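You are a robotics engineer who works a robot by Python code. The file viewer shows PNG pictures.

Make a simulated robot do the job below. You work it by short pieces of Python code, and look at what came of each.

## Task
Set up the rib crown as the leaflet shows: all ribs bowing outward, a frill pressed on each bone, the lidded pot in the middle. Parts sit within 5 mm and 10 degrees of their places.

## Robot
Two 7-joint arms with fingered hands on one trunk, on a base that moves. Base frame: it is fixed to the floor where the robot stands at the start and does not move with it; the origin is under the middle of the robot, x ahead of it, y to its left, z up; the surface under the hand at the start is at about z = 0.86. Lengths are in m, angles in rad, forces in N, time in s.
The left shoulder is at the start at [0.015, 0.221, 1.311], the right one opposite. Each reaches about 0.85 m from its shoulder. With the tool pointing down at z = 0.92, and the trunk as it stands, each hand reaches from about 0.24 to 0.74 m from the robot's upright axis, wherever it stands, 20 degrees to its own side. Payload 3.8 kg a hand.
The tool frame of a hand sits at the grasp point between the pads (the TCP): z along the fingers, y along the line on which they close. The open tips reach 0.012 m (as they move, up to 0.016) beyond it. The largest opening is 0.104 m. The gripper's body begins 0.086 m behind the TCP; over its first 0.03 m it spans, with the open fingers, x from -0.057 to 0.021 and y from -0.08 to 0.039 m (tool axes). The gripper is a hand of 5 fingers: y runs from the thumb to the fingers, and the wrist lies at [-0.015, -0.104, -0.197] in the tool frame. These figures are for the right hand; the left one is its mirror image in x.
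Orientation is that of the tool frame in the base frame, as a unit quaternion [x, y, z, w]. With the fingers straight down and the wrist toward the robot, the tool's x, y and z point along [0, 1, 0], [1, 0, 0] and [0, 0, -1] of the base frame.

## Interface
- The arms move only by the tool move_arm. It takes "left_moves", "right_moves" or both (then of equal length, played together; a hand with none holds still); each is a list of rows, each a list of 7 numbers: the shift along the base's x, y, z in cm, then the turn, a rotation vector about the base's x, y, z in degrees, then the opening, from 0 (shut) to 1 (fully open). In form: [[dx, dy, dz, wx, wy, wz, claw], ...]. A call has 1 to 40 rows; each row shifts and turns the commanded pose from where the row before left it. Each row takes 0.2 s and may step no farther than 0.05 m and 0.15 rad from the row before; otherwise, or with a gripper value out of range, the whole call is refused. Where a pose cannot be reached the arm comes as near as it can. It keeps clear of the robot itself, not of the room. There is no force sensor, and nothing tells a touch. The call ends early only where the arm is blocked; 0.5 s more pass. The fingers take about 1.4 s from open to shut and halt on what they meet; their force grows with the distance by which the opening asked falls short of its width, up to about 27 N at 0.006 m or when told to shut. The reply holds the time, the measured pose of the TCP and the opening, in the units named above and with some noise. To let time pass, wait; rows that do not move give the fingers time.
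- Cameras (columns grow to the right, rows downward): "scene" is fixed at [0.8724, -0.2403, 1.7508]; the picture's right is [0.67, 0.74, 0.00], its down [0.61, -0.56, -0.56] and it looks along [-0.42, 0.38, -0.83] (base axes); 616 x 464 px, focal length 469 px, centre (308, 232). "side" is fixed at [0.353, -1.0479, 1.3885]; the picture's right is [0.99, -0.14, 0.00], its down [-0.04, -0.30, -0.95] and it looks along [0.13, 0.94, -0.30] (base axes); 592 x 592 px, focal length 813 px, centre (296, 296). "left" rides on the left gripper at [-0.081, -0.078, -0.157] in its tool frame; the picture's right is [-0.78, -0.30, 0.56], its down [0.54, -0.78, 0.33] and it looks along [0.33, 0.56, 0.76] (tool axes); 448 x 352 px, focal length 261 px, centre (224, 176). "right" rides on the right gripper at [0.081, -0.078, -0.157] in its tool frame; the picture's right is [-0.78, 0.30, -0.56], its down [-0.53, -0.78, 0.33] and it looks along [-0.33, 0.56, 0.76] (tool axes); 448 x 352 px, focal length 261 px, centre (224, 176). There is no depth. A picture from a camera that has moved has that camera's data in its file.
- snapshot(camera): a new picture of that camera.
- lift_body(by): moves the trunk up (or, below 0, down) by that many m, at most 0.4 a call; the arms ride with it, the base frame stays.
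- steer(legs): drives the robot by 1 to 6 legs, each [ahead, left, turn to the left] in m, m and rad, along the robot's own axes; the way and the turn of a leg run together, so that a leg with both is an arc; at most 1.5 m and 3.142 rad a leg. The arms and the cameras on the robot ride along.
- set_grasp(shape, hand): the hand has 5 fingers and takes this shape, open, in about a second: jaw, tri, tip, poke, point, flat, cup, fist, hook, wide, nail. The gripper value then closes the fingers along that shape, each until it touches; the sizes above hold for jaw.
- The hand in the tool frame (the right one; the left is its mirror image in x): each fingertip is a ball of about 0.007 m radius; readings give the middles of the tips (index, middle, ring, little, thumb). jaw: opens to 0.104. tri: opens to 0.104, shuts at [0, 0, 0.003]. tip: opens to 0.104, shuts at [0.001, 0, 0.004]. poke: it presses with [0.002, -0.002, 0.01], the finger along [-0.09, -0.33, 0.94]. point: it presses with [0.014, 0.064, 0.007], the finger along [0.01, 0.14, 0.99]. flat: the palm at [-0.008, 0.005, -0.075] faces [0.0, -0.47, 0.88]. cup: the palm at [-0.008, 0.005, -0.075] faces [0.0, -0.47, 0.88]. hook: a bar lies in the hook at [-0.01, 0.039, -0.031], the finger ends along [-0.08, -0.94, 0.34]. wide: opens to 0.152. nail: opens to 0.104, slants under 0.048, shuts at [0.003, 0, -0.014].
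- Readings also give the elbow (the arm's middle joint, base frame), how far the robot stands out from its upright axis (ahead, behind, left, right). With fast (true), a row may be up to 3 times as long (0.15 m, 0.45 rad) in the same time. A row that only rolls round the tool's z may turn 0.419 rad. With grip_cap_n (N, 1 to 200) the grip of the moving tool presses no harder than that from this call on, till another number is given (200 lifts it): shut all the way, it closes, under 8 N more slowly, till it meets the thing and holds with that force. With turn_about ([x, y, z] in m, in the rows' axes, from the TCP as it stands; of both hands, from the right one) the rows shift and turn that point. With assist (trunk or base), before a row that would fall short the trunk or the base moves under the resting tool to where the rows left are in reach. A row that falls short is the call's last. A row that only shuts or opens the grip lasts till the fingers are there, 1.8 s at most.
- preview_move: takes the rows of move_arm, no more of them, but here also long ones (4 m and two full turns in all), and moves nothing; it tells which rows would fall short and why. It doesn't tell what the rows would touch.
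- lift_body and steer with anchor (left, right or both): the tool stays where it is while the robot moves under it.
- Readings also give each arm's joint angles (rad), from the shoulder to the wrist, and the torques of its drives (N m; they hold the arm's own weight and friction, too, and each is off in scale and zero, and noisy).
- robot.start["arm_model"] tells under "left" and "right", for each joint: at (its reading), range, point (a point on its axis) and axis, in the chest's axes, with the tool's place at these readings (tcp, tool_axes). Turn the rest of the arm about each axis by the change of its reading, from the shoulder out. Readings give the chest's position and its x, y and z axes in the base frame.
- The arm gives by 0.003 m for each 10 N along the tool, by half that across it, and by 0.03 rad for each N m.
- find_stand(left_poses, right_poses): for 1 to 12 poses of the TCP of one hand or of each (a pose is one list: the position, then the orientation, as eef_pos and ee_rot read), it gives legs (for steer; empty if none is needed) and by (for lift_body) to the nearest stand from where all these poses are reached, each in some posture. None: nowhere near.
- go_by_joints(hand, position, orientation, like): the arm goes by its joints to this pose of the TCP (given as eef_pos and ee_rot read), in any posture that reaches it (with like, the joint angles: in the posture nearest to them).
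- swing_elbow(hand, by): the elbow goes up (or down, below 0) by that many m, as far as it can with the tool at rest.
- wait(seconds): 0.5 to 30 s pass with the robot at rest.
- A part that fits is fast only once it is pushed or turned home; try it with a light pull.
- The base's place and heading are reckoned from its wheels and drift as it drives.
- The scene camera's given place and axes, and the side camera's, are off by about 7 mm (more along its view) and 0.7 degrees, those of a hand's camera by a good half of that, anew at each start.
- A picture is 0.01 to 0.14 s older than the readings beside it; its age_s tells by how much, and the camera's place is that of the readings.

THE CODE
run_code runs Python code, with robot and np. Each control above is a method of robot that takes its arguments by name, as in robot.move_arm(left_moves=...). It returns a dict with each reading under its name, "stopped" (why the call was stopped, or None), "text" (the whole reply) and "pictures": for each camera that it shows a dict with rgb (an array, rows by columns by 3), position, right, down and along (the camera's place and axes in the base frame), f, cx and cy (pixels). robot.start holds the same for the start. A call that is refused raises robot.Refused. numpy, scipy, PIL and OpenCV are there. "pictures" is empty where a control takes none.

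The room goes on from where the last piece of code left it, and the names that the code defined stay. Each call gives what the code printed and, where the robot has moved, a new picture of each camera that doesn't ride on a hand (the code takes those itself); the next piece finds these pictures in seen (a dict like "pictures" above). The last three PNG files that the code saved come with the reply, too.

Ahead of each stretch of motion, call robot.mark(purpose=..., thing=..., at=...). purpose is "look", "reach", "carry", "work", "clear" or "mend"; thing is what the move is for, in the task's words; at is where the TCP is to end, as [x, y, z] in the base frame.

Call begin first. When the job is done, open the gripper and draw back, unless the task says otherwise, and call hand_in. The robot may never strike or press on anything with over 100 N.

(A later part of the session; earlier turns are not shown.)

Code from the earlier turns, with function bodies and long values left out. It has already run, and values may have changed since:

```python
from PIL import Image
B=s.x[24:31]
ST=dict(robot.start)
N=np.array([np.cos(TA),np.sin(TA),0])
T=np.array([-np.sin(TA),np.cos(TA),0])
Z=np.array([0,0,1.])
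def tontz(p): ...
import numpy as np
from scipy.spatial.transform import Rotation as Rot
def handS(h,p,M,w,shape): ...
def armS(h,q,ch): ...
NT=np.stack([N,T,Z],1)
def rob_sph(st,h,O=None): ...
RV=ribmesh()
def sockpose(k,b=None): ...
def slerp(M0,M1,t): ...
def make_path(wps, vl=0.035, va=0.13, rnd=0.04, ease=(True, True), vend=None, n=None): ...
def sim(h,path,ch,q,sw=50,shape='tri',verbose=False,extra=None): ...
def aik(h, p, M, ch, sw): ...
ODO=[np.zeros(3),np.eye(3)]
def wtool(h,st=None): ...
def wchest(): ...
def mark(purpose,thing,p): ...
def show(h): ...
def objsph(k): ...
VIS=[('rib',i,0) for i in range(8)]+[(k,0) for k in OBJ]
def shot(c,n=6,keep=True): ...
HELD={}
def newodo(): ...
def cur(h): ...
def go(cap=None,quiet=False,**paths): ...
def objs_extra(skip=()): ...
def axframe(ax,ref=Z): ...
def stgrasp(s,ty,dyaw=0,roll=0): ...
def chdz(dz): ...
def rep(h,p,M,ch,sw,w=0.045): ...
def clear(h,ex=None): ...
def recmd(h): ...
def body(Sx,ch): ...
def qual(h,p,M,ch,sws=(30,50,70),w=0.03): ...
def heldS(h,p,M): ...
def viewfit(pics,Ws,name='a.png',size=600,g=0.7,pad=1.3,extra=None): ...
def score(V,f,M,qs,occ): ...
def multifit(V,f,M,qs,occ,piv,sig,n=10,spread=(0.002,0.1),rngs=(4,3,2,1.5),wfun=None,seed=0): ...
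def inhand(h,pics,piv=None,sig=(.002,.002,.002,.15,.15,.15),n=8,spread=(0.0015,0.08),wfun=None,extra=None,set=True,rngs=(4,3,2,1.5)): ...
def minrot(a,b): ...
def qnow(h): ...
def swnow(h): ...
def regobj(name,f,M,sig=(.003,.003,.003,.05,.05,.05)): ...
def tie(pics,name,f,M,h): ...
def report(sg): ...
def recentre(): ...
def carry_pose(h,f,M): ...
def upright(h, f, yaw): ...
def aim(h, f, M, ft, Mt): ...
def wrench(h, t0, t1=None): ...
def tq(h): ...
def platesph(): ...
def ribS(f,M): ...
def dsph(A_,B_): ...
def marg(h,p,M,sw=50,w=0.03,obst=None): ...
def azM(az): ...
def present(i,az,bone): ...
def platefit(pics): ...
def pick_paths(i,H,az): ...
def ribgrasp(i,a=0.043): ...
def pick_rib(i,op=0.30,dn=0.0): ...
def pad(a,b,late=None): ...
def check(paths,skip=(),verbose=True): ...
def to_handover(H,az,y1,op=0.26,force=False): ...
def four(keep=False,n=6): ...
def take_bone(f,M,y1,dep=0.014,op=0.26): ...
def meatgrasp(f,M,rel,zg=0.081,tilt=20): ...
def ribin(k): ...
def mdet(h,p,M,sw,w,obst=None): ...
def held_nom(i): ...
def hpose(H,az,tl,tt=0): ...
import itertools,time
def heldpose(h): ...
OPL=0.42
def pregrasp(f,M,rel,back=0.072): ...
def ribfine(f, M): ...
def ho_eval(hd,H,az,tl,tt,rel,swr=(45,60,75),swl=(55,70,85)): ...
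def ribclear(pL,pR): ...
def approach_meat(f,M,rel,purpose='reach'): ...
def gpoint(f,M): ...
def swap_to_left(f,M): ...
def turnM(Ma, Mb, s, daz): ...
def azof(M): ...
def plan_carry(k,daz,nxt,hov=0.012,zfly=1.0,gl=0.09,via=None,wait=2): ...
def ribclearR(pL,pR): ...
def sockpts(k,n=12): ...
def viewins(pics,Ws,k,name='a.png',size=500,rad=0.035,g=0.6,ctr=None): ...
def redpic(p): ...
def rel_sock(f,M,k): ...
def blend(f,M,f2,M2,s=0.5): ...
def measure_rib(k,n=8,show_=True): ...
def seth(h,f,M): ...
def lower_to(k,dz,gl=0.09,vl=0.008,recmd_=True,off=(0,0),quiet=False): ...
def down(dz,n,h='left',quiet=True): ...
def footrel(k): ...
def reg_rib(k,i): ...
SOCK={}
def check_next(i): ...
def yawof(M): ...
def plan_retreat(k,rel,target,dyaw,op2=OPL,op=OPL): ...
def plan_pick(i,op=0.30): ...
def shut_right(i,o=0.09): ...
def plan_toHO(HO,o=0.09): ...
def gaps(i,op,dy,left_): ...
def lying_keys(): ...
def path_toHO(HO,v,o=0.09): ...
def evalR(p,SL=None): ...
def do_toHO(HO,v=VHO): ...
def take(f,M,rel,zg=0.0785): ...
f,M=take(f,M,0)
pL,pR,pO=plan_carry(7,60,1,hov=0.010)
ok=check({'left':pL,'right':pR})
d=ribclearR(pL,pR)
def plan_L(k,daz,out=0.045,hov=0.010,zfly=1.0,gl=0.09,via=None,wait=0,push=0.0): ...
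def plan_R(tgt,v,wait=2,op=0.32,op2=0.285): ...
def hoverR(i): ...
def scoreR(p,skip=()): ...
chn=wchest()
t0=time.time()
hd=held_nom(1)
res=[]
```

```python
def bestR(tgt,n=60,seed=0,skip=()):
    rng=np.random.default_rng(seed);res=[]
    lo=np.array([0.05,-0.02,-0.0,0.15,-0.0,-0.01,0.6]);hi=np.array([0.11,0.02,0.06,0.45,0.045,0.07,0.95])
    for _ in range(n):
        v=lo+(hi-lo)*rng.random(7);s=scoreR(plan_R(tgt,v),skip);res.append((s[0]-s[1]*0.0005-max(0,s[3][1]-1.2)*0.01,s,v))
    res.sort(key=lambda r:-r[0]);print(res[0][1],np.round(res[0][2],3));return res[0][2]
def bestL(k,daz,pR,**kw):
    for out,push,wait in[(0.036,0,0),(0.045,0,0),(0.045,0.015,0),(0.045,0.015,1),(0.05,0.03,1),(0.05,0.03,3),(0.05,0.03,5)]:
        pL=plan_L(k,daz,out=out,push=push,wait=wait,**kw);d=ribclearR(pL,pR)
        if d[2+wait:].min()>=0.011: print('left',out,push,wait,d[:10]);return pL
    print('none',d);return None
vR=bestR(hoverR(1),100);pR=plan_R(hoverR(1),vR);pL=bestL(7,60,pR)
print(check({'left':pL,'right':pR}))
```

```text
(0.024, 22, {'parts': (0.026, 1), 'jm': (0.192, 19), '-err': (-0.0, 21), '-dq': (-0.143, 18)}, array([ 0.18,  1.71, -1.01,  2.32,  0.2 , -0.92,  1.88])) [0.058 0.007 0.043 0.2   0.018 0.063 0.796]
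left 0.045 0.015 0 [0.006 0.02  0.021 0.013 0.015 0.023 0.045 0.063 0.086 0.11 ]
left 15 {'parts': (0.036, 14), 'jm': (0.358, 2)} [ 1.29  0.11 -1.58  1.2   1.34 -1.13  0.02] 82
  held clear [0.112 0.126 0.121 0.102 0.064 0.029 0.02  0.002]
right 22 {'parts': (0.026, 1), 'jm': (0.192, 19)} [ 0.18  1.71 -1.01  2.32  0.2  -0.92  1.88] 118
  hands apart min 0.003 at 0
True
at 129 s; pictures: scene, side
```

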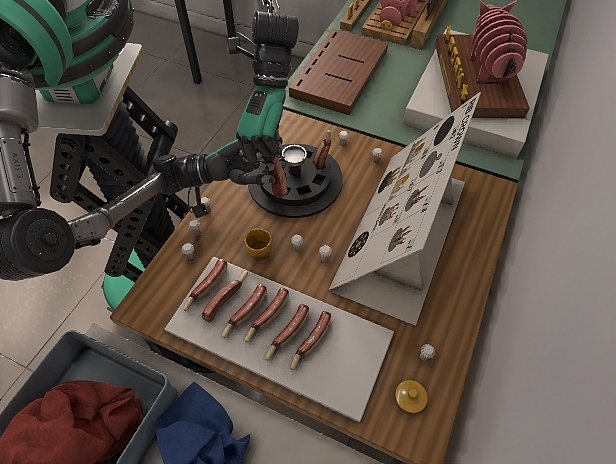

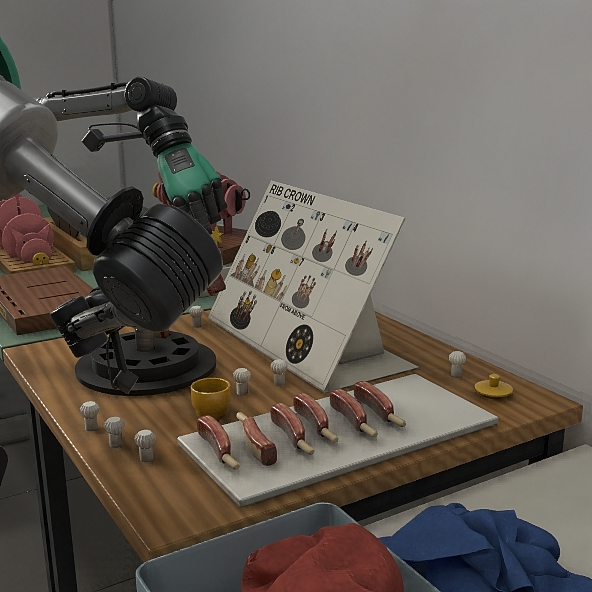

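```python
def do_carry(k,pL,pR):
    xr,MR,_=cur('right');mark('clear','rib',xr);go(right=[(xr,MR,0.32)],quiet=True);print(ST['left_grip_width'],ST['left_fingertips'])
    mark('carry','rib',carry_pose('left',*ribin(k))[0]);go(left=pL,right=pR);print(ST['left_grip_width'],ST['left_fingertips'])
def measure_rib(k,n=8,show_=True,wide=False):
    pics=[shot(c,6,False) for c in('left','scene','side')];kw=dict(piv=[0.0123,0,0.081],sig=(.002,.002,.002,.08,.08,.15) if wide else(.0015,.0015,.0015,.06,.06,.08),n=n,set=False,spread=(0.0012,0.07) if wide else(0.001,0.04))
    ex=np.vstack([objsph(j) for j in VIS if j[-1]>0]);wf=lambda p,v:(heldpose('left')[0][2]+v[:,2]>B[2]+0.002)*1.0
    a=inhand('left',pics,extra=ex,wfun=wf,**kw);b=inhand('left',[redpic(p) for p in pics],extra=ex,wfun=wf,**kw);rel_sock(*a,k);rel_sock(*b,k);f,M=blend(*a,*b,0.35);seth('left',f,M)
    if show_:
        viewins(pics,[f+RV@M.T],k,'a.png',g=0.5,size=450);viewfit(pics,[f+RV@M.T],'b.png',size=450)
        Image.fromarray(np.vstack([np.array(Image.open('a.png')),np.array(Image.open('b.png'))])).save('a.png');import os;os.remove('b.png')
    return f,M,pics
do_carry(7,pL,pR);f,M,pics=measure_rib(7,12,wide=True)
```

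```text
0.0163 [[-0.0099, 0.0142, 0.0036], [0.0088, 0.0142, 0.0027], [0.0249, -0.0041, -0.0657], [0.037, -0.0048, -0.0706], [0.0006, -0.0139, 0.0025]]
left t 135.4 ntz [0.4129 0.0801 0.9862] w 0.0162 q [ 1.31  0.11 -1.62  1.19  1.37 -1.11  0.02] sw 85 chest z 1.3453
   err mm [-0.   0.9 -0.2] deg [ 0.07 -0.02  0.28]
right t 135.4 ntz [ 0.3664 -0.25    0.944 ] w 0.0309 q [ 0.17  1.7  -1.    2.31  0.2  -0.92  1.88] sw 117 chest z 1.3453
   err mm [-0.6  0.8 -2.6] deg [-0.16  0.04 -0.23]
0.0162 [[-0.0095, 0.0149, 0.0031], [0.0069, 0.0147, 0.003], [0.0249, -0.0041, -0.0657], [0.037, -0.0048, -0.0706], [-0.0014, -0.0131, 0.0022]]
in left origin [-3.9 16.9 79.6] axis [ 0.002 -0.339 -0.941] [('left', 124, 0.33), ('scene', 45, 0.2), ('side', 47, 0.45)] [0.3 0.3 0.4] [0.3 0.3 1.1] [0.63, 0.63, 0.62, 0.62, 0.62]
in left origin [-5.8 17.3 78.6] axis [ 0.028 -0.344 -0.938] [('left', 115, 0.21), ('scene', 41, 0.57), ('side', 47, 0.26)] [0.3 0.3 0.4] [0.4 0.3 1.4] [0.57, 0.57, 0.57, 0.56, 0.55]
foot rel socket (out,tan,up) mm [-1.9 -3.3  9.4] turn deg [-1.5  0.4  5. ]
foot rel socket (out,tan,up) mm [-1.1 -5.1 10.3] turn deg [-3.  -0.   1.9]
at 135 s; pictures: scene, side, a.png
```

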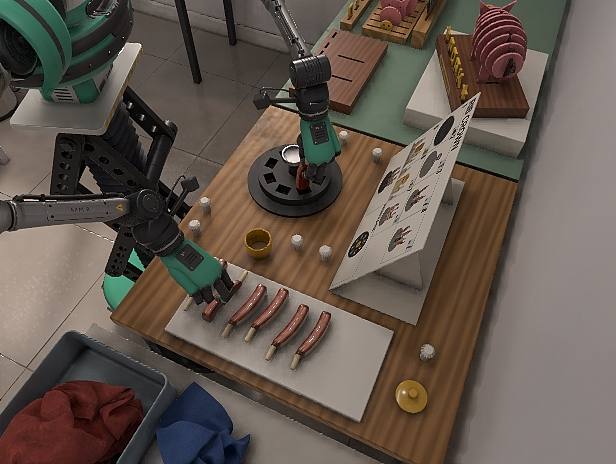

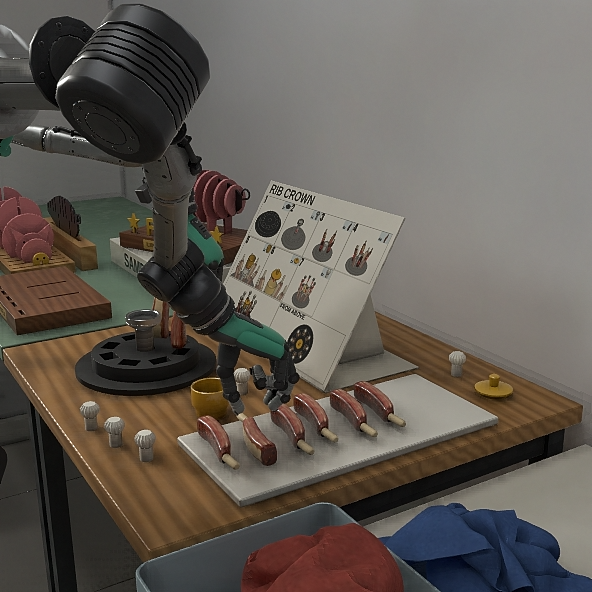

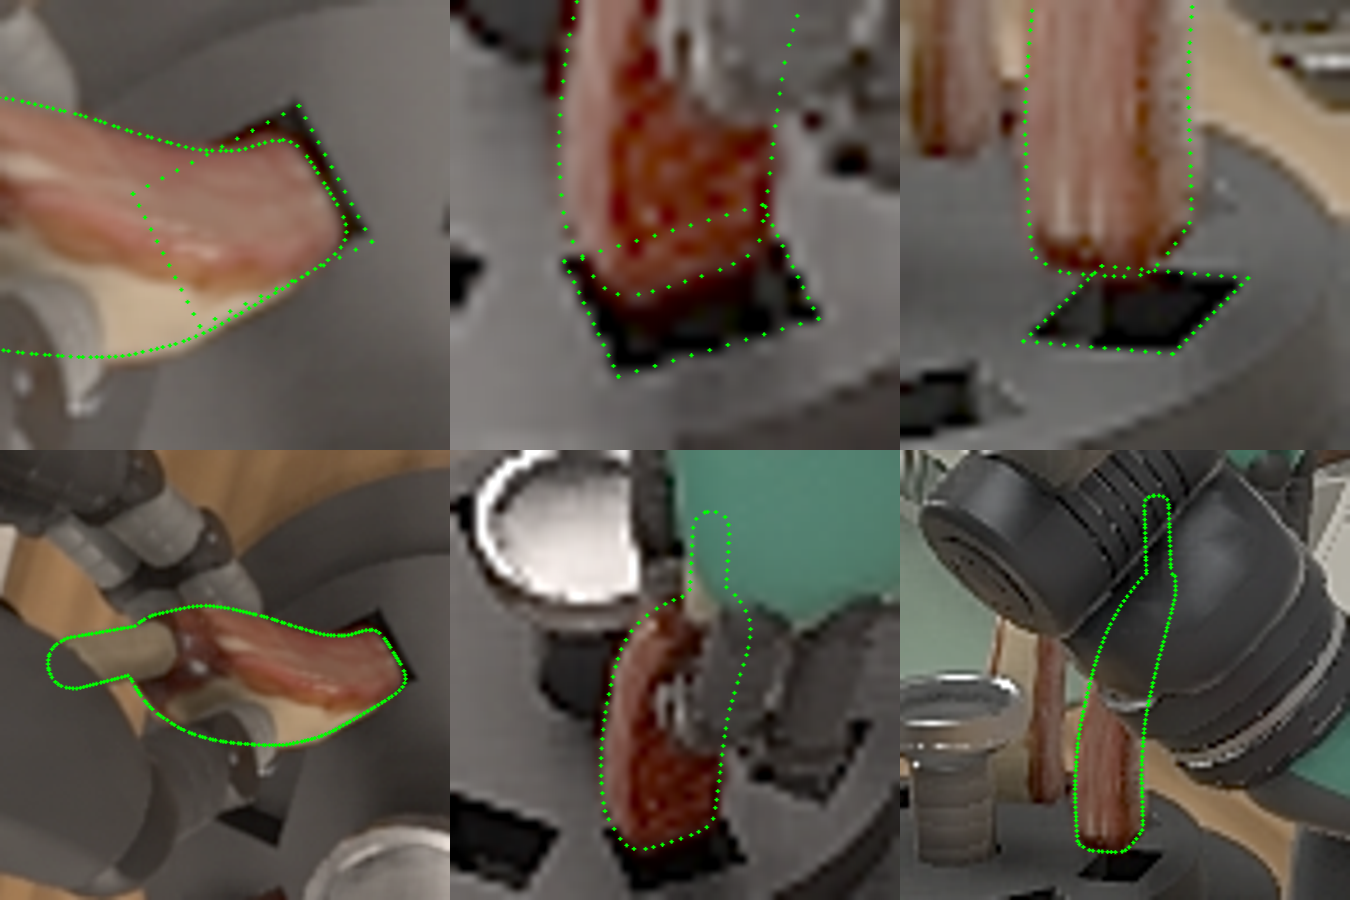

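```python
lower_to(7,0.004);f,M,pics=measure_rib(7);print(ST['left_fingertips'])
```

```text
left t 136.3 ntz [0.4144 0.0798 0.9801] w 0.0162 q [ 1.31  0.1  -1.63  1.19  1.35 -1.1  -0.03] sw 85 chest z 1.3453
   err mm [ 0.1  0.6 -0.6] deg [0.08 0.2  0.23]
in left origin [-4.7 16.5 79.2] axis [ 0.005 -0.34  -0.941] [('left', 126, 0.34), ('scene', 42, 0.19), ('side', 51, 0.41)] [0.3 0.3 0.4] [0.3 0.3 1.1] [0.64, 0.64, 0.64, 0.64, 0.64]
in left origin [-6.  16.4 78.1] axis [ 0.018 -0.343 -0.939] [('left', 122, 0.34), ('scene', 38, 0.61), ('side', 39, 0.34)] [0.3 0.3 0.4] [0.3 0.3 1.3] [0.54, 0.54, 0.54, 0.54, 0.54]
foot rel socket (out,tan,up) mm [-1.1  0.3  3.6] turn deg [0.3 0.3 1.6]
foot rel socket (out,tan,up) mm [-0.8 -1.1  4.7] turn deg [-0.5  0.1  1.1]
[[-0.0095, 0.0149, 0.0031], [0.0069, 0.0147, 0.003], [0.0249, -0.0041, -0.0657], [0.037, -0.0048, -0.0706], [-0.0014, -0.0131, 0.0022]]
at 136 s; pictures: scene, side, a.png
```

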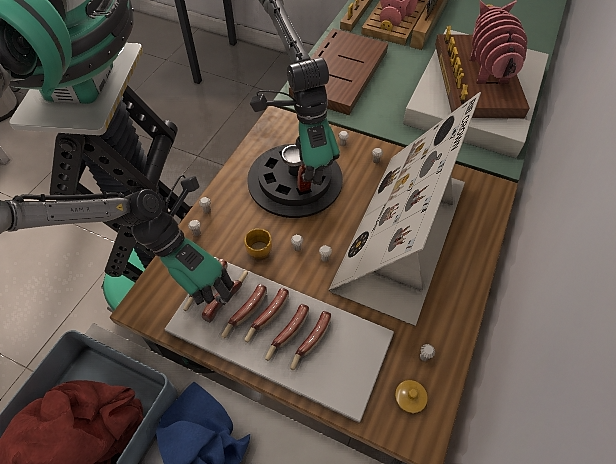

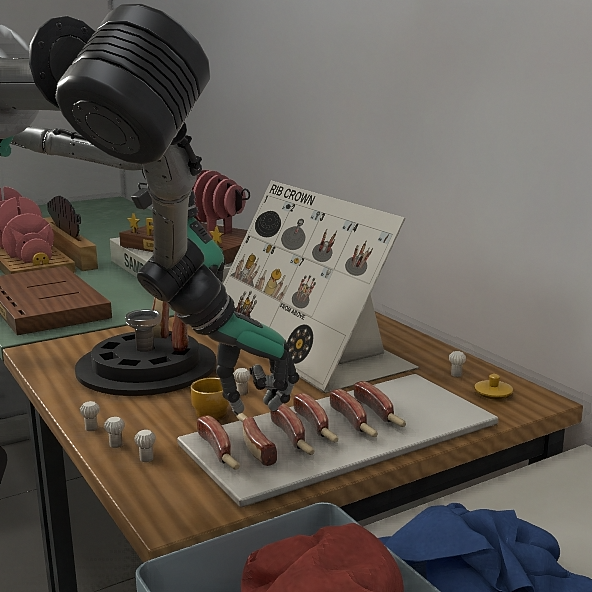

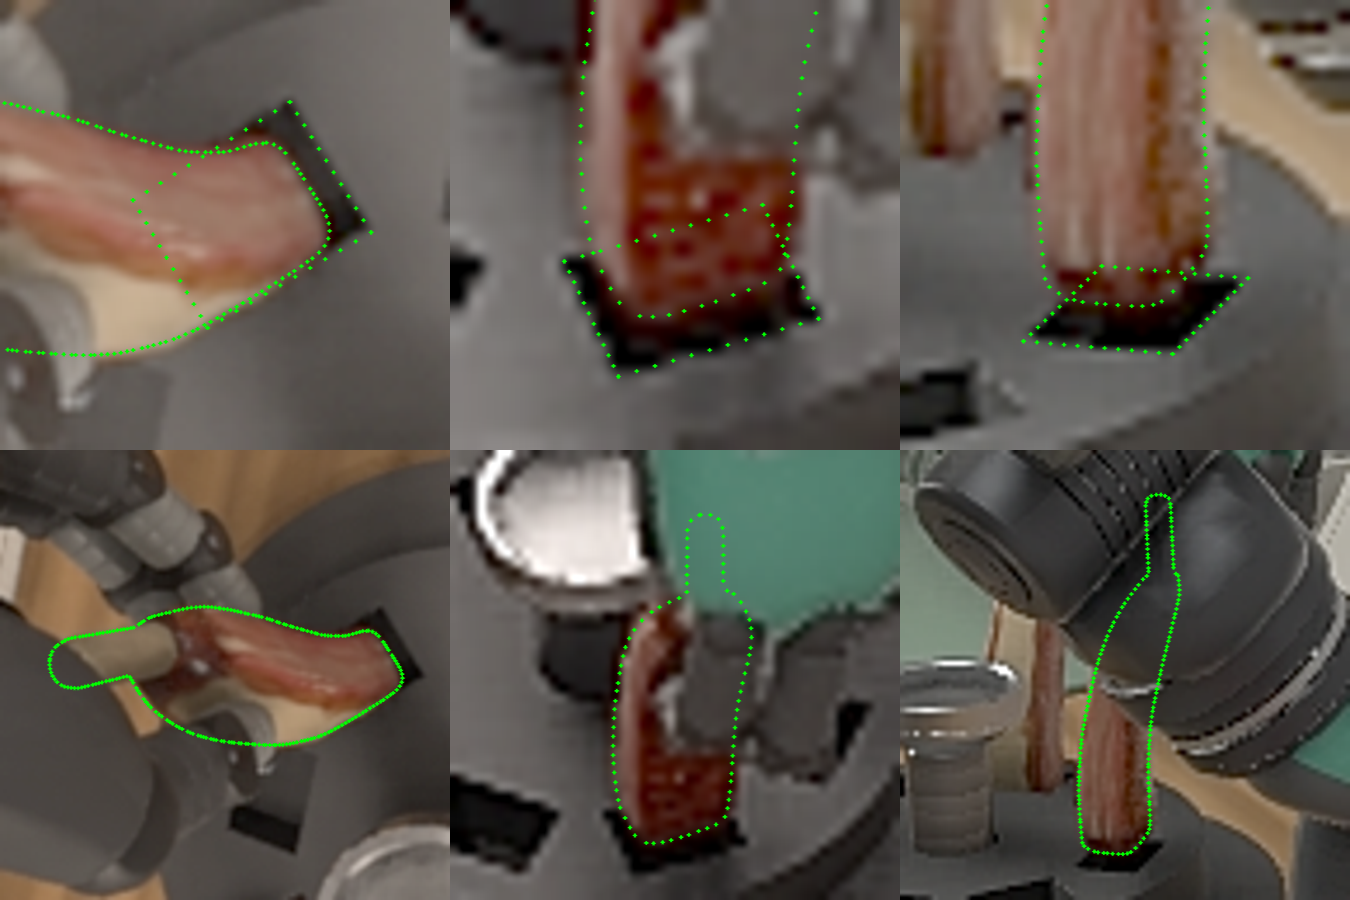

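```python
def insert(k,corr=0.6):
    fs,Ms=sockpose(k);e=footrel(k)/1000;x,M_,o=cur('left');sh=-Ms[:,:2]@e[:2]*corr;t0=tq('left');z0=wtool('left')[0][2]
    d1=e[2]+0.006
    go(left=[(x+sh*a-Z*d1*b,M_,o) for a,b in((0.8,0.25),(1,0.65),(1,1))],quiet=True);w=wrench('left',t0);print(footrel(k),w)
    if w[0][2]<-3.5: print('resistance');return False
    down(footrel(k)[2]/1000+0.0255,4);w=wrench('left',t0);print(footrel(k),w,ST['left_fingertips'])
    if w[0][2]>-3: down(0.003,1);w=wrench('left',t0);print(footrel(k),w)
    return footrel(k)[2]<-19.5
def release(k):
    x,M_,_=cur('left');mark('clear','rib',x);go(left=[(x+Z*0.002,M_,0.37)],quiet=True);HELD.pop('left');reg_rib(k,0)
if insert(7):
    release(7);check_next(1)
```

```text
[-0.  -2.6 -5.4] (array([ 2.5, -1.5, -0.4]), array([ 0.41,  0.45, -0.05]))
[  0.1  -2.2 -24.4] (array([-2.2,  0.2, -1.7]), array([ 0.01, -0.38,  0.05])) [[-0.0077, 0.0144, 0.0027], [0.0101, 0.0139, 0.0023], [0.0249, -0.0041, -0.0657], [0.037, -0.0048, -0.0706], [-0.0014, -0.0131, 0.0022]]
[  0.3  -1.3 -24.8] (array([ 3.9, -3.3, -9.2]), array([ 0.54,  0.87, -0.17]))
right 139.5 152 med 0.41 | scene 139.5 52 med 0.40 | 
rib 1 moved [-0.1  1.2  5.2] [0.4 0.4 4.2]
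at 140 s; pictures: scene, side, b.png
```

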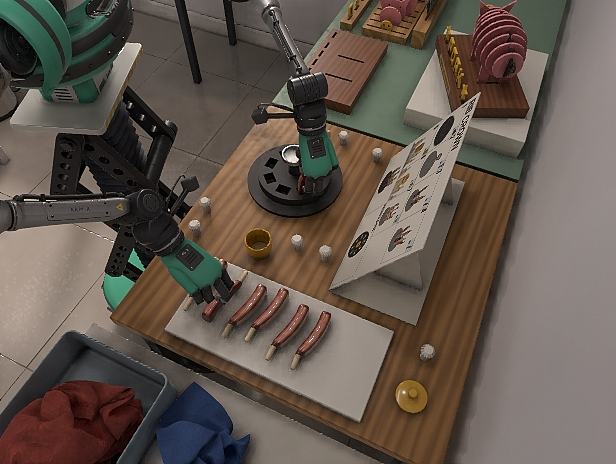

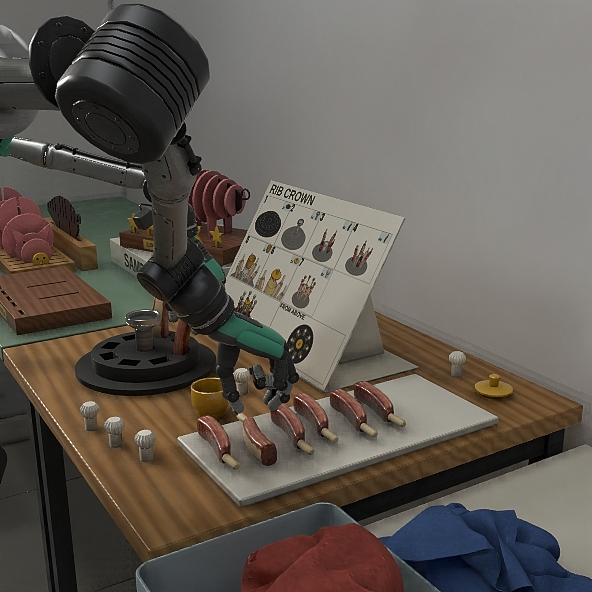

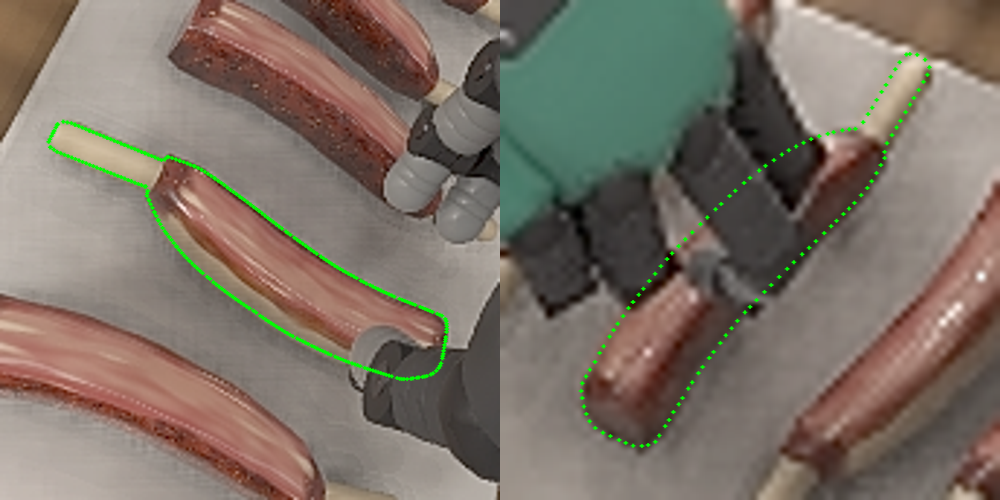

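```python
HO1=((0.37,-0.02,1.11),60,-15,-28)
def path_toHO(HO,v,o=0.09,start=None,hd=None):
    hd=HELD['right'] if hd is None else hd;f_,Mr=hpose(*HO);Mp=Mr@hd[2].T;pp=f_-Mp@hd[1];c,Mg=cur('right')[:2] if start is None else start;up=c+Z*0.045;v=list(v)+[0,0]
    return make_path([(c,Mg,o),(up,Mg,o),(up*0.7+pp*0.3+Z*v[0]-T*v[1]+N*v[6],slerp(Mg,Mp,v[2]),o),(up*0.25+pp*0.75+Z*v[3]-T*v[4]+N*v[7],slerp(Mg,Mp,v[5]),o),(pp,Mp,o)],vl=0.04,va=0.14,rnd=0.03)
def best_toHO(HO,i,q0,SL,n=60,seed=0):
    rng=np.random.default_rng(seed);lo=np.array([-0.01,0.0,0.2,-0.005,0.0,0.65,-0.01,-0.01]);hi=np.array([0.03,0.06,0.45,0.025,0.05,0.92,0.06,0.05]);res=[];ch=wchest();ex=objs_extra(lying_keys());hd=held_nom(i)
    rs=ribS(hd[1],hd[2])
    for _ in range(n):
        v=lo+(hi-lo)*rng.random(8);p=path_toHO(HO,v,start=ribgrasp(i),hd=hd);qs,w=sim('right',p,ch,q0,None,extra=ex)
        Hs=[np.c_[a+rs[:,:3]@b.T,rs[:,3]] for a,b,o in p]
        d=min(dsph(np.vstack([handS('right',a,b,0.02,'tri'),armS('right',q,ch),h_]),SL) for(a,b,o),q,h_ in list(zip(p,qs,Hs))[:-3]);dh=min(ex(h_,0)['parts'] for h_ in Hs[2:])
        s=min(d,dh,w.get('parts',(0.04,))[0]+0.005,w.get('leaflet',(1,))[0],w['jm'][0]/6,w.get('body',(1,))[0],0.05+w['-dq'][0]/12,0.04+w['-err'][0]*10)
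        res.append((s-len(p)*0.0005,round(d,3),len(p),w,np.round(qs[-1],2),v))
    res.sort(key=lambda r:-r[0]);print(res[0][:5]);return res[0][5]
def prep(k,rel,i,HOx,relx,dyaw,op=0.285):
    tg=pregrasp(*hpose(*HOx),relx);pL=plan_retreat(k,rel,tg,dyaw);pR=plan_pick(i,op);pR=[cur('right')]*(len(pL)-len(pR))+pR
    d=np.round([dsph(handS('left',p,M_,o*.104,'tri'),ribfine(*ribin(k))) for p,M_,o in pL],3);print('left to its rib',d[:6],'gaps',gaps(i,op,0,[j[1] for j in lying_keys()]))
    ok=check({'left':pL,'right':pR},skip=lying_keys()+[SOCK[k]]) and d.min()>0.003
    ch=wchest();ql=sim('left',pL,ch,qnow('left'),None)[0][-1];qr=sim('right',pR,ch,qnow('right'),None)[0][-1]
    v=best_toHO(HOx,i,qr,np.vstack([handS('left',*tg,OPL*.104,'tri'),armS('left',ql,ch)]))
    return ok,pL,pR,v
ok,pL,pR,vH=prep(7,0,1,HO1,180,-75);print(ok)
```

```text
to neighbours 0.0012
left to its rib [0.006 0.011 0.018 0.032 0.05  0.066] gaps (4.3, [3.0, 11.6])
left 17 {'parts': (0.019, 0), 'jm': (0.473, 2)} [ 1.31  0.28 -1.23  1.6   1.93 -1.28 -1.53] 69
right 17 {'table': (0.022, 16), 'jm': (0.203, 0)} [ 0.13  1.54 -1.04  2.17  0.07 -0.91  1.89] 115
  hands apart min 0.123 at 11
(0.0009166666666666698, 0.04, 17, {'table': (0.034, 0), 'jm': (0.229, 12), '-err': (-0.0, 16), '-dq': (-0.487, 6)}, array([ 0.52,  1.11, -0.8 ,  1.55,  2.52, -1.1 , -0.51]))
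True
at 140 s; pictures: scene, side
```

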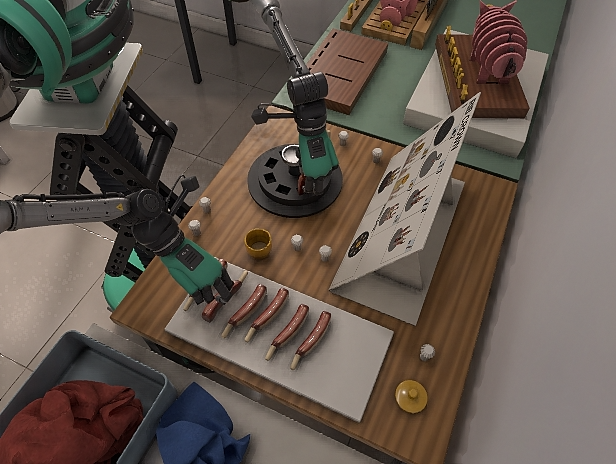

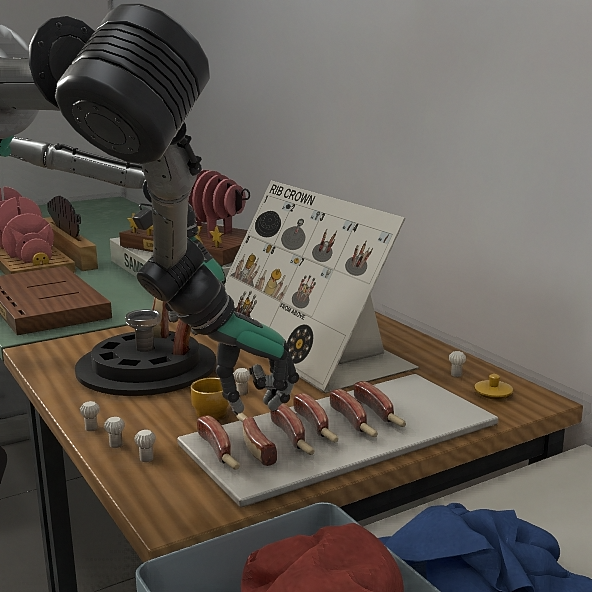

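```python
ch=wchest();qr=sim('right',pR,ch,qnow('right'),None)[0][-1];hd=held_nom(1)
tg=pregrasp(*hpose(*HO1),180);ql=sim('left',pL,ch,qnow('left'),None)[0][-1];SL=np.vstack([handS('left',*tg,OPL*.104,'tri'),armS('left',ql,ch)])
def path_toHO(HO,v,o=0.09,start=None,hd=None):
    hd=HELD['right'] if hd is None else hd;f_,Mr=hpose(*HO);Mp=Mr@hd[2].T;pp=f_-Mp@hd[1];c,Mg=cur('right')[:2] if start is None else start;up=c+Z*0.045;v=list(v)+[0]*6
    E=lambda s:Rot.from_rotvec(np.array(v[8:11])*s).as_matrix()
    return make_path([(c,Mg,o),(up,Mg,o),(up*0.7+pp*0.3+Z*v[0]-T*v[1]+N*v[6],slerp(Mg,Mp,v[2])@E(1),o),(up*0.25+pp*0.75+Z*v[3]-T*v[4]+N*v[7],slerp(Mg,Mp,v[5])@E(0.6),o),(pp,Mp,o)],vl=0.04,va=0.14,rnd=0.03)
def cost_toHO(HO,i,q0,SL,v):
    ch=wchest();ex=objs_extra(lying_keys());hd=held_nom(i);rs=ribS(hd[1],hd[2])
    p=path_toHO(HO,v,start=ribgrasp(i),hd=hd);qs,w=sim('right',p,ch,q0,None,extra=ex);Hs=[np.c_[a+rs[:,:3]@b.T,rs[:,3]] for a,b,o in p]
    d=min(dsph(np.vstack([handS('right',a,b,0.02,'tri'),armS('right',q,ch),h_]),SL) for(a,b,o),q,h_ in list(zip(p,qs,Hs))[:-3]);dh=min(min(ex(h_,0)['parts'],min(h_[:,2]-h_[:,3])-0.905+0.02) for h_ in Hs[3:])
    s=min(d,dh,w.get('parts',(0.04,))[0]+0.005,w.get('leaflet',(1,))[0],w['jm'][0]/6,w.get('body',(1,))[0],0.05+w['-dq'][0]/12,0.04+w['-err'][0]*10)
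    return s-len(p)*0.0005,round(d,3),round(dh,3),len(p),w,np.round(qs[-1],2),v
def best_toHO(HO,i,q0,SL,n=40,it=80,seed=0,tw=0.0):
    rng=np.random.default_rng(seed);lo=np.array([-0.01,0.0,0.2,-0.005,0.0,0.65,-0.01,-0.01,-tw,-tw,-tw]);hi=np.array([0.04,0.06,0.45,0.025,0.05,0.92,0.08,0.05,tw,tw,tw])
    b=max((cost_toHO(HO,i,q0,SL,lo+(hi-lo)*rng.random(11)) for _ in range(n)),key=lambda r:r[0])
    for _ in range(it):
        r=cost_toHO(HO,i,q0,SL,np.clip(b[-1]+(hi-lo)*rng.normal(size=11)*0.15,lo,hi))
        if r[0]>b[0]: b=r
    print(b[:-1],np.round(b[-1],2));return b[-1]
t0=time.time();vH=best_toHO(HO1,1,qr,SL,60,150,tw=0.4);print(time.time()-t0)
for q in sim('right',path_toHO(HO1,vH,start=ribgrasp(1),hd=hd),ch,qr,None)[0]: print(np.round(q,2))
```

```text
(0.027144618628778344, 0.036, np.float64(0.048), 17, {'table': (0.035, 0), 'jm': (0.222, 2), '-err': (-0.0, 16), '-dq': (-0.169, 7)}, array([ 0.66,  1.15, -1.  ,  1.55, -0.51,  1.06,  2.56])) [ 0.02  0.01  0.38  0.02  0.03  0.76  0.02  0.02 -0.13 -0.1  -0.4 ]
28.863027811050415
[ 0.14  1.58 -1.03  2.2   0.1  -0.91  1.89]
[ 0.16  1.66 -1.01  2.27  0.15 -0.91  1.88]
[ 0.16  1.73 -1.01  2.29  0.13 -0.77  1.88]
[ 0.17  1.78 -1.02  2.28  0.07 -0.6   1.88]
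[ 0.19  1.82 -1.03  2.26 -0.01 -0.44  1.9 ]
[ 0.23  1.83 -1.06  2.22 -0.1  -0.27  1.93]
[ 0.33  1.82 -1.12  2.17 -0.21 -0.1   1.96]
[ 0.49  1.8  -1.23  2.11 -0.29  0.07  1.96]
[ 0.5   1.76 -1.19  2.05 -0.28  0.24  1.97]
[ 0.48  1.71 -1.1   1.98 -0.31  0.4   2.06]
[ 0.48  1.64 -1.04  1.9  -0.33  0.56  2.13]
[ 0.5   1.55 -1.    1.81 -0.35  0.71  2.2 ]
[ 0.54  1.44 -0.97  1.73 -0.41  0.84  2.32]
[ 0.59  1.31 -0.97  1.66 -0.48  0.94  2.45]
[ 0.63  1.22 -0.98  1.6  -0.5   1.01  2.52]
[ 0.65  1.17 -0.99  1.57 -0.51  1.05  2.55]
[ 0.66  1.15 -1.    1.55 -0.51  1.06  2.56]
at 140 s; pictures: none, as the robot has not moved
```

```python
mark('reach','rib',pR[-1][0]);go(left=pL,right=pR);shut_right(1)
f,M=do_toHO(HO1,vH)
```

```text
left t 143.6 ntz [ 0.3385 -0.0029  1.1773] w 0.0424 q [ 1.32  0.28 -1.24  1.6   1.94 -1.27 -1.54] sw 70 chest z 1.3448
   err mm [-1.8 -1.1 -0.7] deg [ 0.12  0.13 -0.14]
right t 143.6 ntz [ 0.3682 -0.2514  0.8917] w 0.0309 q [ 0.13  1.55 -1.04  2.17  0.07 -0.89  1.9 ] sw 115 chest z 1.3448
   err mm [ 1.  -1.7  0.1] deg [0.51 0.03 0.2 ]
width 0.0147 [[0.01, 0.0156, 0.0038], [-0.0083, 0.0153, 0.004], [-0.0258, -0.0071, -0.0608], [-0.0357, -0.0073, -0.067], [-0.0003, -0.0154, 0.0034]]
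right 17 {'table': (0.035, 0), 'jm': (0.22, 2)} [ 0.67  1.14 -1.02  1.54 -0.5   1.07  2.55] 87
  held clear [0.027 0.043 0.053 0.071 0.085 0.096 0.1   0.106 0.092]
  hands apart min 0.025 at 16
rib to left hand 0.027
right t 148.8 ntz [ 0.3895 -0.0314  1.0777] w 0.0146 q [ 0.64  1.13 -0.96  1.53 -0.52  1.09  2.57] sw 85 chest z 1.3448
   err mm [0.4 0.  2.1] deg [0.21 0.11 0.19]
in right origin [-42.5   4.5   2. ] axis [ 0.984 -0.174  0.027] [('right', 184, 0.3), ('left', 135, 0.68), ('scene', 65, 0.34), ('side', 0, 0)] [0.2 0.2 0.1] [0.4 0.2 0.6] [0.51, 0.51, 0.51, 0.49, 0.49]
[[0.0091, 0.0159, 0.0037], [-0.0088, 0.0153, 0.0039], [-0.0243, -0.0046, -0.0644], [-0.0373, -0.0049, -0.0699], [-0.0003, -0.0154, 0.0034]]
at 149 s; pictures: scene, side, a.png
```

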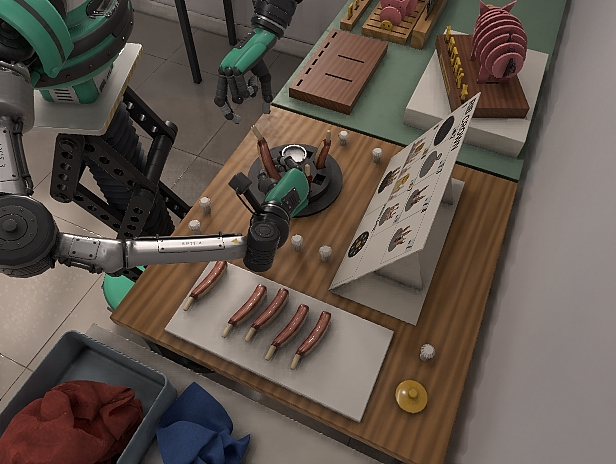

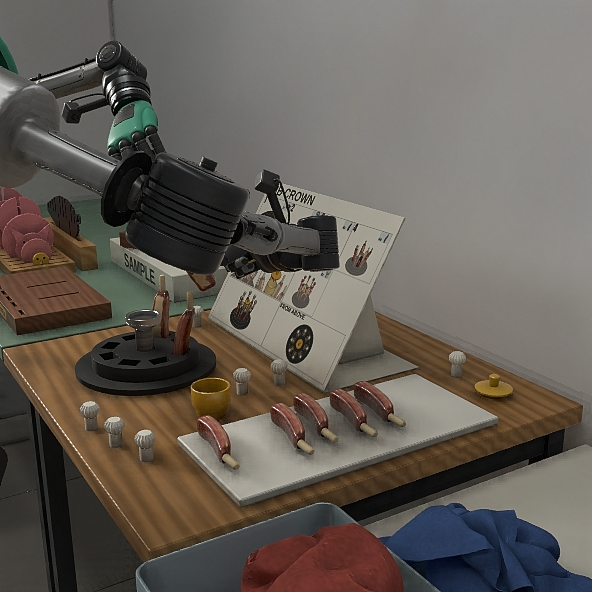

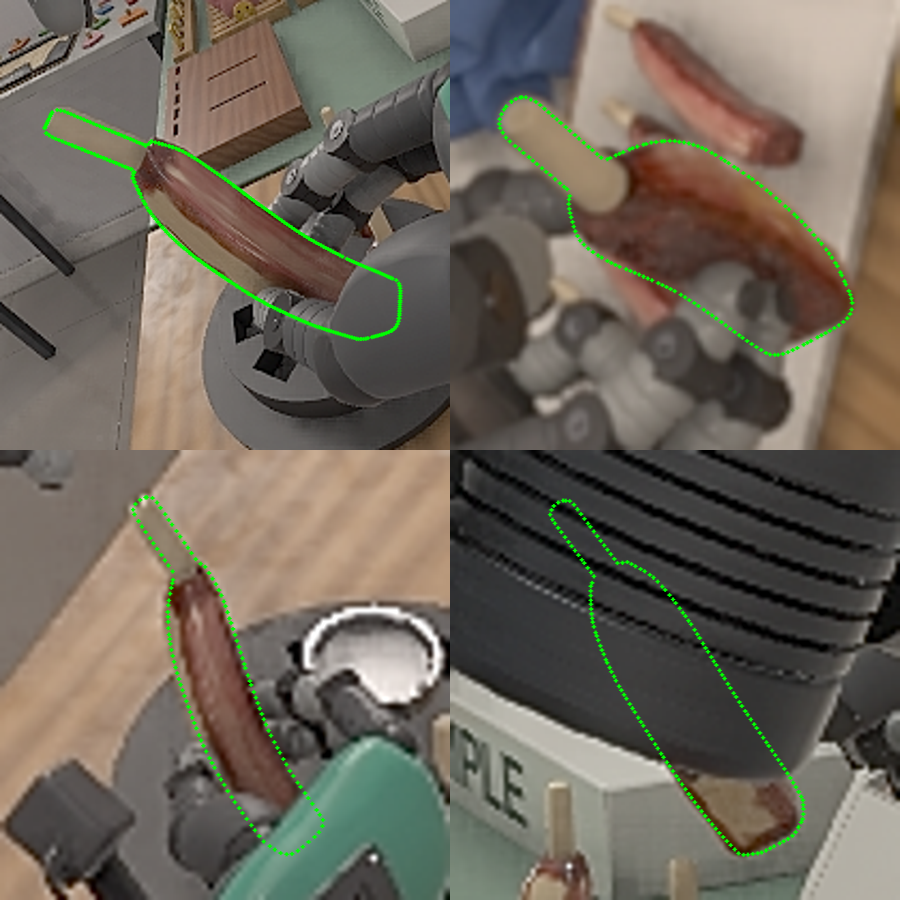

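```python
def take(f,M,rel,zg=0.080):
    c,Mg=meatgrasp(f,M,rel,zg);nr=Mg[:,1]*(1 if rel==0 else -1);recmd('left')
    p=make_path([cur('left'),(c-Mg[:,2]*0.03-nr*0.004,Mg,OPL),(c,Mg,0.37)],vl=0.025,rnd=0.012)
    d=np.round([dsph(handS('left',a,b,o*.104,'tri'),ribfine(f,M)) for a,b,o in p],4);dr=dsph(handS('left',c,Mg,0.04,'tri'),rob_sph(ST,'right',ODO));print(d,'right %.3f'%dr)
    assert d.min()>0.002 and dr>0.006
    mark('reach','rib',c);go(left=p,quiet=True)
    pics=four(False,4)[:3];f,M=inhand('right',pics,piv=[0.002,0,0.043],n=4);g=gpoint(f,M);print('grasp point',g)
    assert abs(g[0])<4 and abs(g[1])<4
    if abs(g[0])>2.0:
        recmd('left');pc,Mc,_=cur('left');pc=pc+Mc[:,0]*g[0]/1000*0.8;go(left=[(pc,Mc,0.27),(pc,Mc,0.09)],cap=200,quiet=True)
    else: pc,Mc,_=cur('left');go(left=[(pc,Mc,0.09)],cap=200,quiet=True)
    print('width',ST['left_grip_width'],ST['left_fingertips'])
    pics=four(False,4);f,M=inhand('right',pics,piv=[0.002,0,0.043],n=4);print('grasp point',gpoint(f,M));viewfit(pics[:3],[f+RV@M.T],'a.png',size=450)
    tp=np.array(ST['left_fingertips']);assert 0.0125<ST['left_grip_width']<0.019 and abs(tp[0,1]-tp[1,1])<0.003
    swap_to_left(f,M);return f,M
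f,M=take(f,M,180)
```

```text
[0.0227 0.016  0.011  0.0096 0.0095 0.0093] right 0.015
in right origin [-39.    4.2   5.2] axis [ 0.992 -0.123  0.035] [('right', 99, 0.34), ('left', 143, 0.43), ('scene', 35, 0.95)] [0.4 0.2 0.3] [0.4 0.2 0.7] [0.53, 0.52, 0.49, 0.47]
grasp point [-5.6 -3.7 -0.8]
Traceback (most recent call last):
  File "code111", line 16, in <module>
    f,M=take(f,M,180)
        ~~~~^^^^^^^^^
  File "code111", line 8, in take
    assert abs(g[0])<4 and abs(g[1])<4
           ^^^^^^^^^^^^^^^^^^^^^^^^^^^
AssertionError
at 150 s; pictures: scene, side
```

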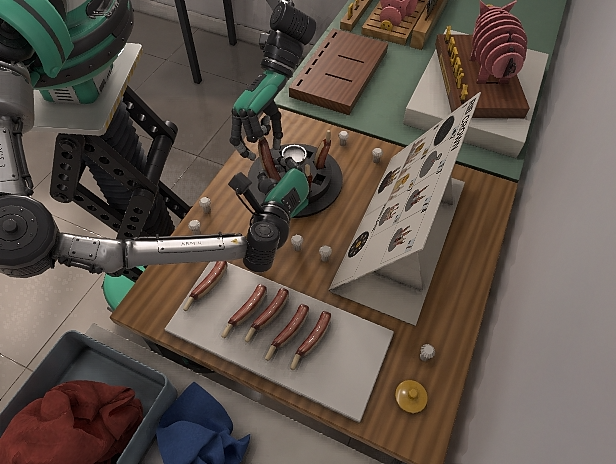

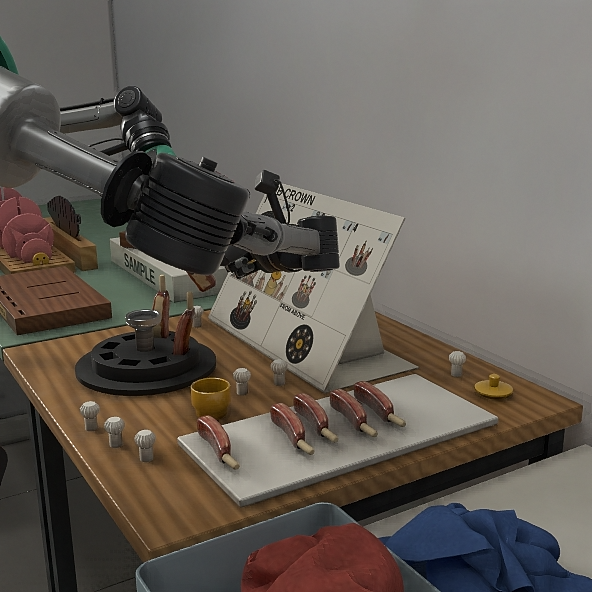

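```python
pics=four(False,8)
viewfit(pics[:3],[f+RV@M.T],'a.png',size=500)
f2,M2=heldpose('right');viewfit(pics[:3],[f2+RV@M2.T],'b.png',size=500)
print(gpoint(f,M),gpoint(f2,M2),ST['right_fingertips']);show('right');show('left')
```

```text
[-1.5 -0.2  2.9] [-5.6 -3.7 -0.8] [[0.0092, 0.0159, 0.0038], [-0.0088, 0.0153, 0.0039], [-0.0243, -0.0046, -0.0644], [-0.0373, -0.0049, -0.0699], [-0.0003, -0.0154, 0.0034]]
right t 150.5 ntz [ 0.3898 -0.0315  1.0772] w 0.0146 q [ 0.64  1.13 -0.96  1.53 -0.52  1.09  2.57] sw 85 chest z 1.3448
left t 150.5 ntz [ 0.3701 -0.0208  1.114 ] w 0.0389 q [ 1.22  0.22 -1.3   1.49  1.83 -1.16 -1.61] sw 68 chest z 1.3448
at 150 s; pictures: a.png, b.png
```

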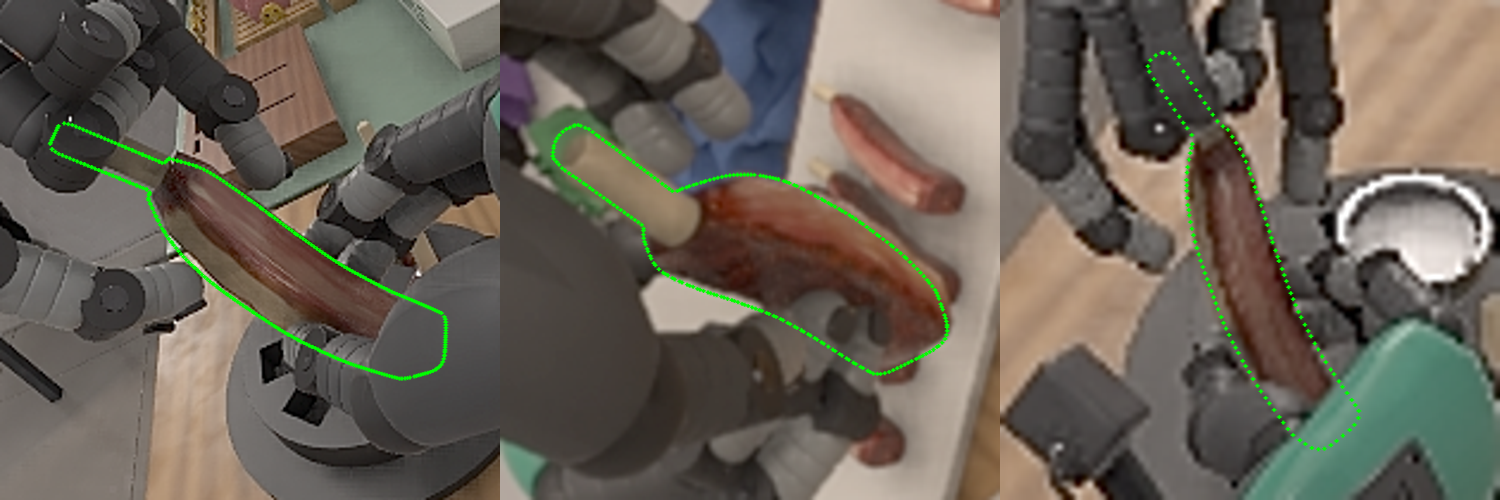

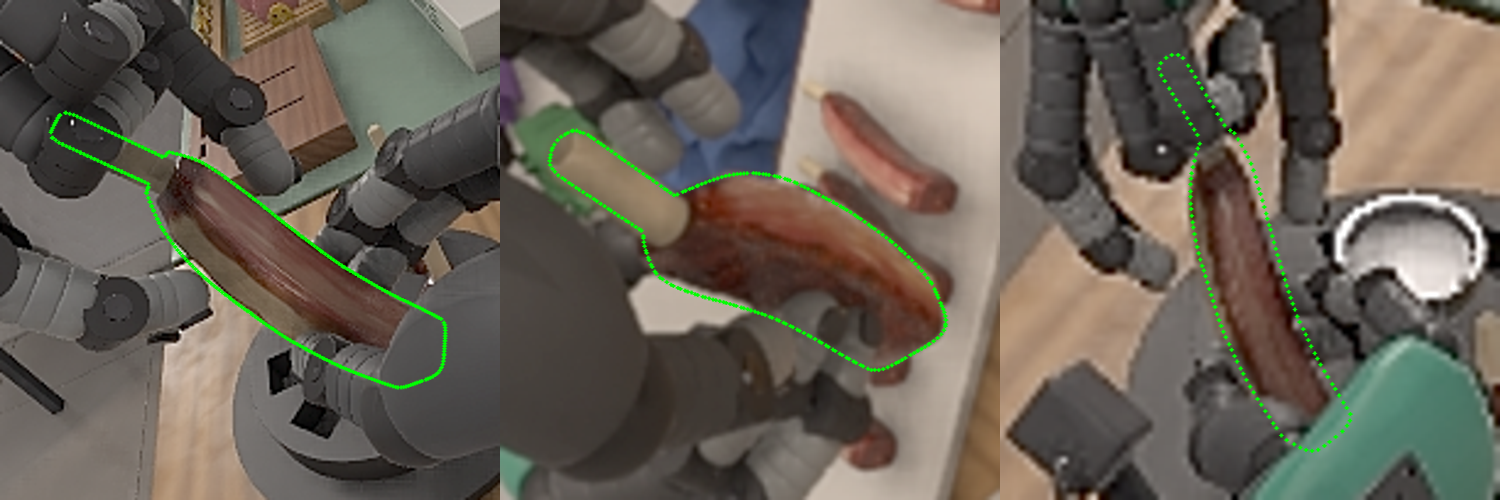

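```python
seth('right',f,M);pc,Mc,_=cur('left');go(left=[(pc,Mc,0.09)],cap=200,quiet=True);print('width',ST['left_grip_width'],ST['left_fingertips'])
f,M=heldpose('right');print(gpoint(f,M));swap_to_left(f,M)
def plan_R(tgt,v,wait=2,op=0.32,op2=0.285):
    xr,MR,_=cur('right');hv,Mg=tgt;uh=MR[:,2]*[1,1,0];uh/=np.linalg.norm(uh);v=list(v)+[0]*4;b=xr-uh*(0.006+v[10]);E=lambda s:Rot.from_rotvec(np.array(v[7:10])*s).as_matrix()
    return [(xr,MR,op)]*wait+make_path([(xr,MR,op),(b+Z*0.006-T*0.01,slerp(MR,Mg,0.04),op),(b-T*v[0]+Z*v[1]+N*v[2],slerp(MR,Mg,v[3])@E(0.7),op),(hv*0.8+b*0.2+Z*v[4]+N*v[5],slerp(MR,Mg,v[6])@E(0.7),op2),(hv,Mg,op2)],vl=0.035,va=0.14,rnd=0.015)
def bestR(tgt,n=50,it=80,seed=0,skip=(),tw=0.0,back=0.0,wait=2):
    rng=np.random.default_rng(seed);lo=np.array([0.05,-0.02,-0.0,0.15,-0.0,-0.02,0.6,-tw,-tw,-tw,back]);hi=np.array([0.11,0.02,0.06,0.45,0.045,0.07,0.95,tw,tw,tw,back])
    def c(v): s=scoreR(plan_R(tgt,v,wait),skip);return s[0]-s[1]*0.0005-max(0,s[3][1]-1.2)*0.01+s[2]['-dq'][0]*0.01,s,v
    b=max((c(lo+(hi-lo)*rng.random(11)) for _ in range(n)),key=lambda r:r[0])
    for _ in range(it):
        r=c(np.clip(b[-1]+(hi-lo)*rng.normal(size=11)*0.15,lo,hi))
        if r[0]>b[0]: b=r
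    print(b[1],np.round(b[2],3));return b[2]
vR=bestR(hoverR(5),60,120,tw=0.5,back=0.02,wait=0);pR=plan_R(hoverR(5),vR,0)
print(np.round(cur('right')[1][:,2]@NT,2))
for out in(0.0,0.01,0.02,0.03):
    pL=plan_L(3,75,out=out+0.001,zfly=1.0);print(out,ribclearR(pL,pR)[:10])
```

```text
width 0.0158 [[-0.0088, 0.0141, 0.0029], [0.009, 0.0145, 0.0036], [0.0247, -0.0072, -0.0609], [0.0359, -0.0081, -0.0669], [0.0002, -0.0128, 0.002]]
[-1.6  0.   2.5]
(0.004, 18, {'parts': (0.038, 17), 'jm': (0.03, 14), '-err': (-0.0, 17), '-dq': (-0.311, 8)}, array([-1.11,  2.54,  0.04,  1.57,  0.65, -0.33,  2.3 ])) [ 0.096 -0.019  0.007  0.301  0.008  0.049  0.651 -0.5   -0.299  0.406  0.02 ]
[-0.71  0.55 -0.45]
0.0 [0.001 0.028 0.059 0.091 0.123 0.157 0.193 0.229 0.267 0.305]
0.01 [0.006 0.033 0.061 0.093 0.125 0.158 0.193 0.229 0.266 0.304]
0.02 [0.008 0.038 0.064 0.095 0.126 0.159 0.193 0.228 0.265 0.303]
0.03 [0.008 0.042 0.068 0.098 0.128 0.16  0.193 0.228 0.265 0.302]
at 152 s; pictures: scene, side
```

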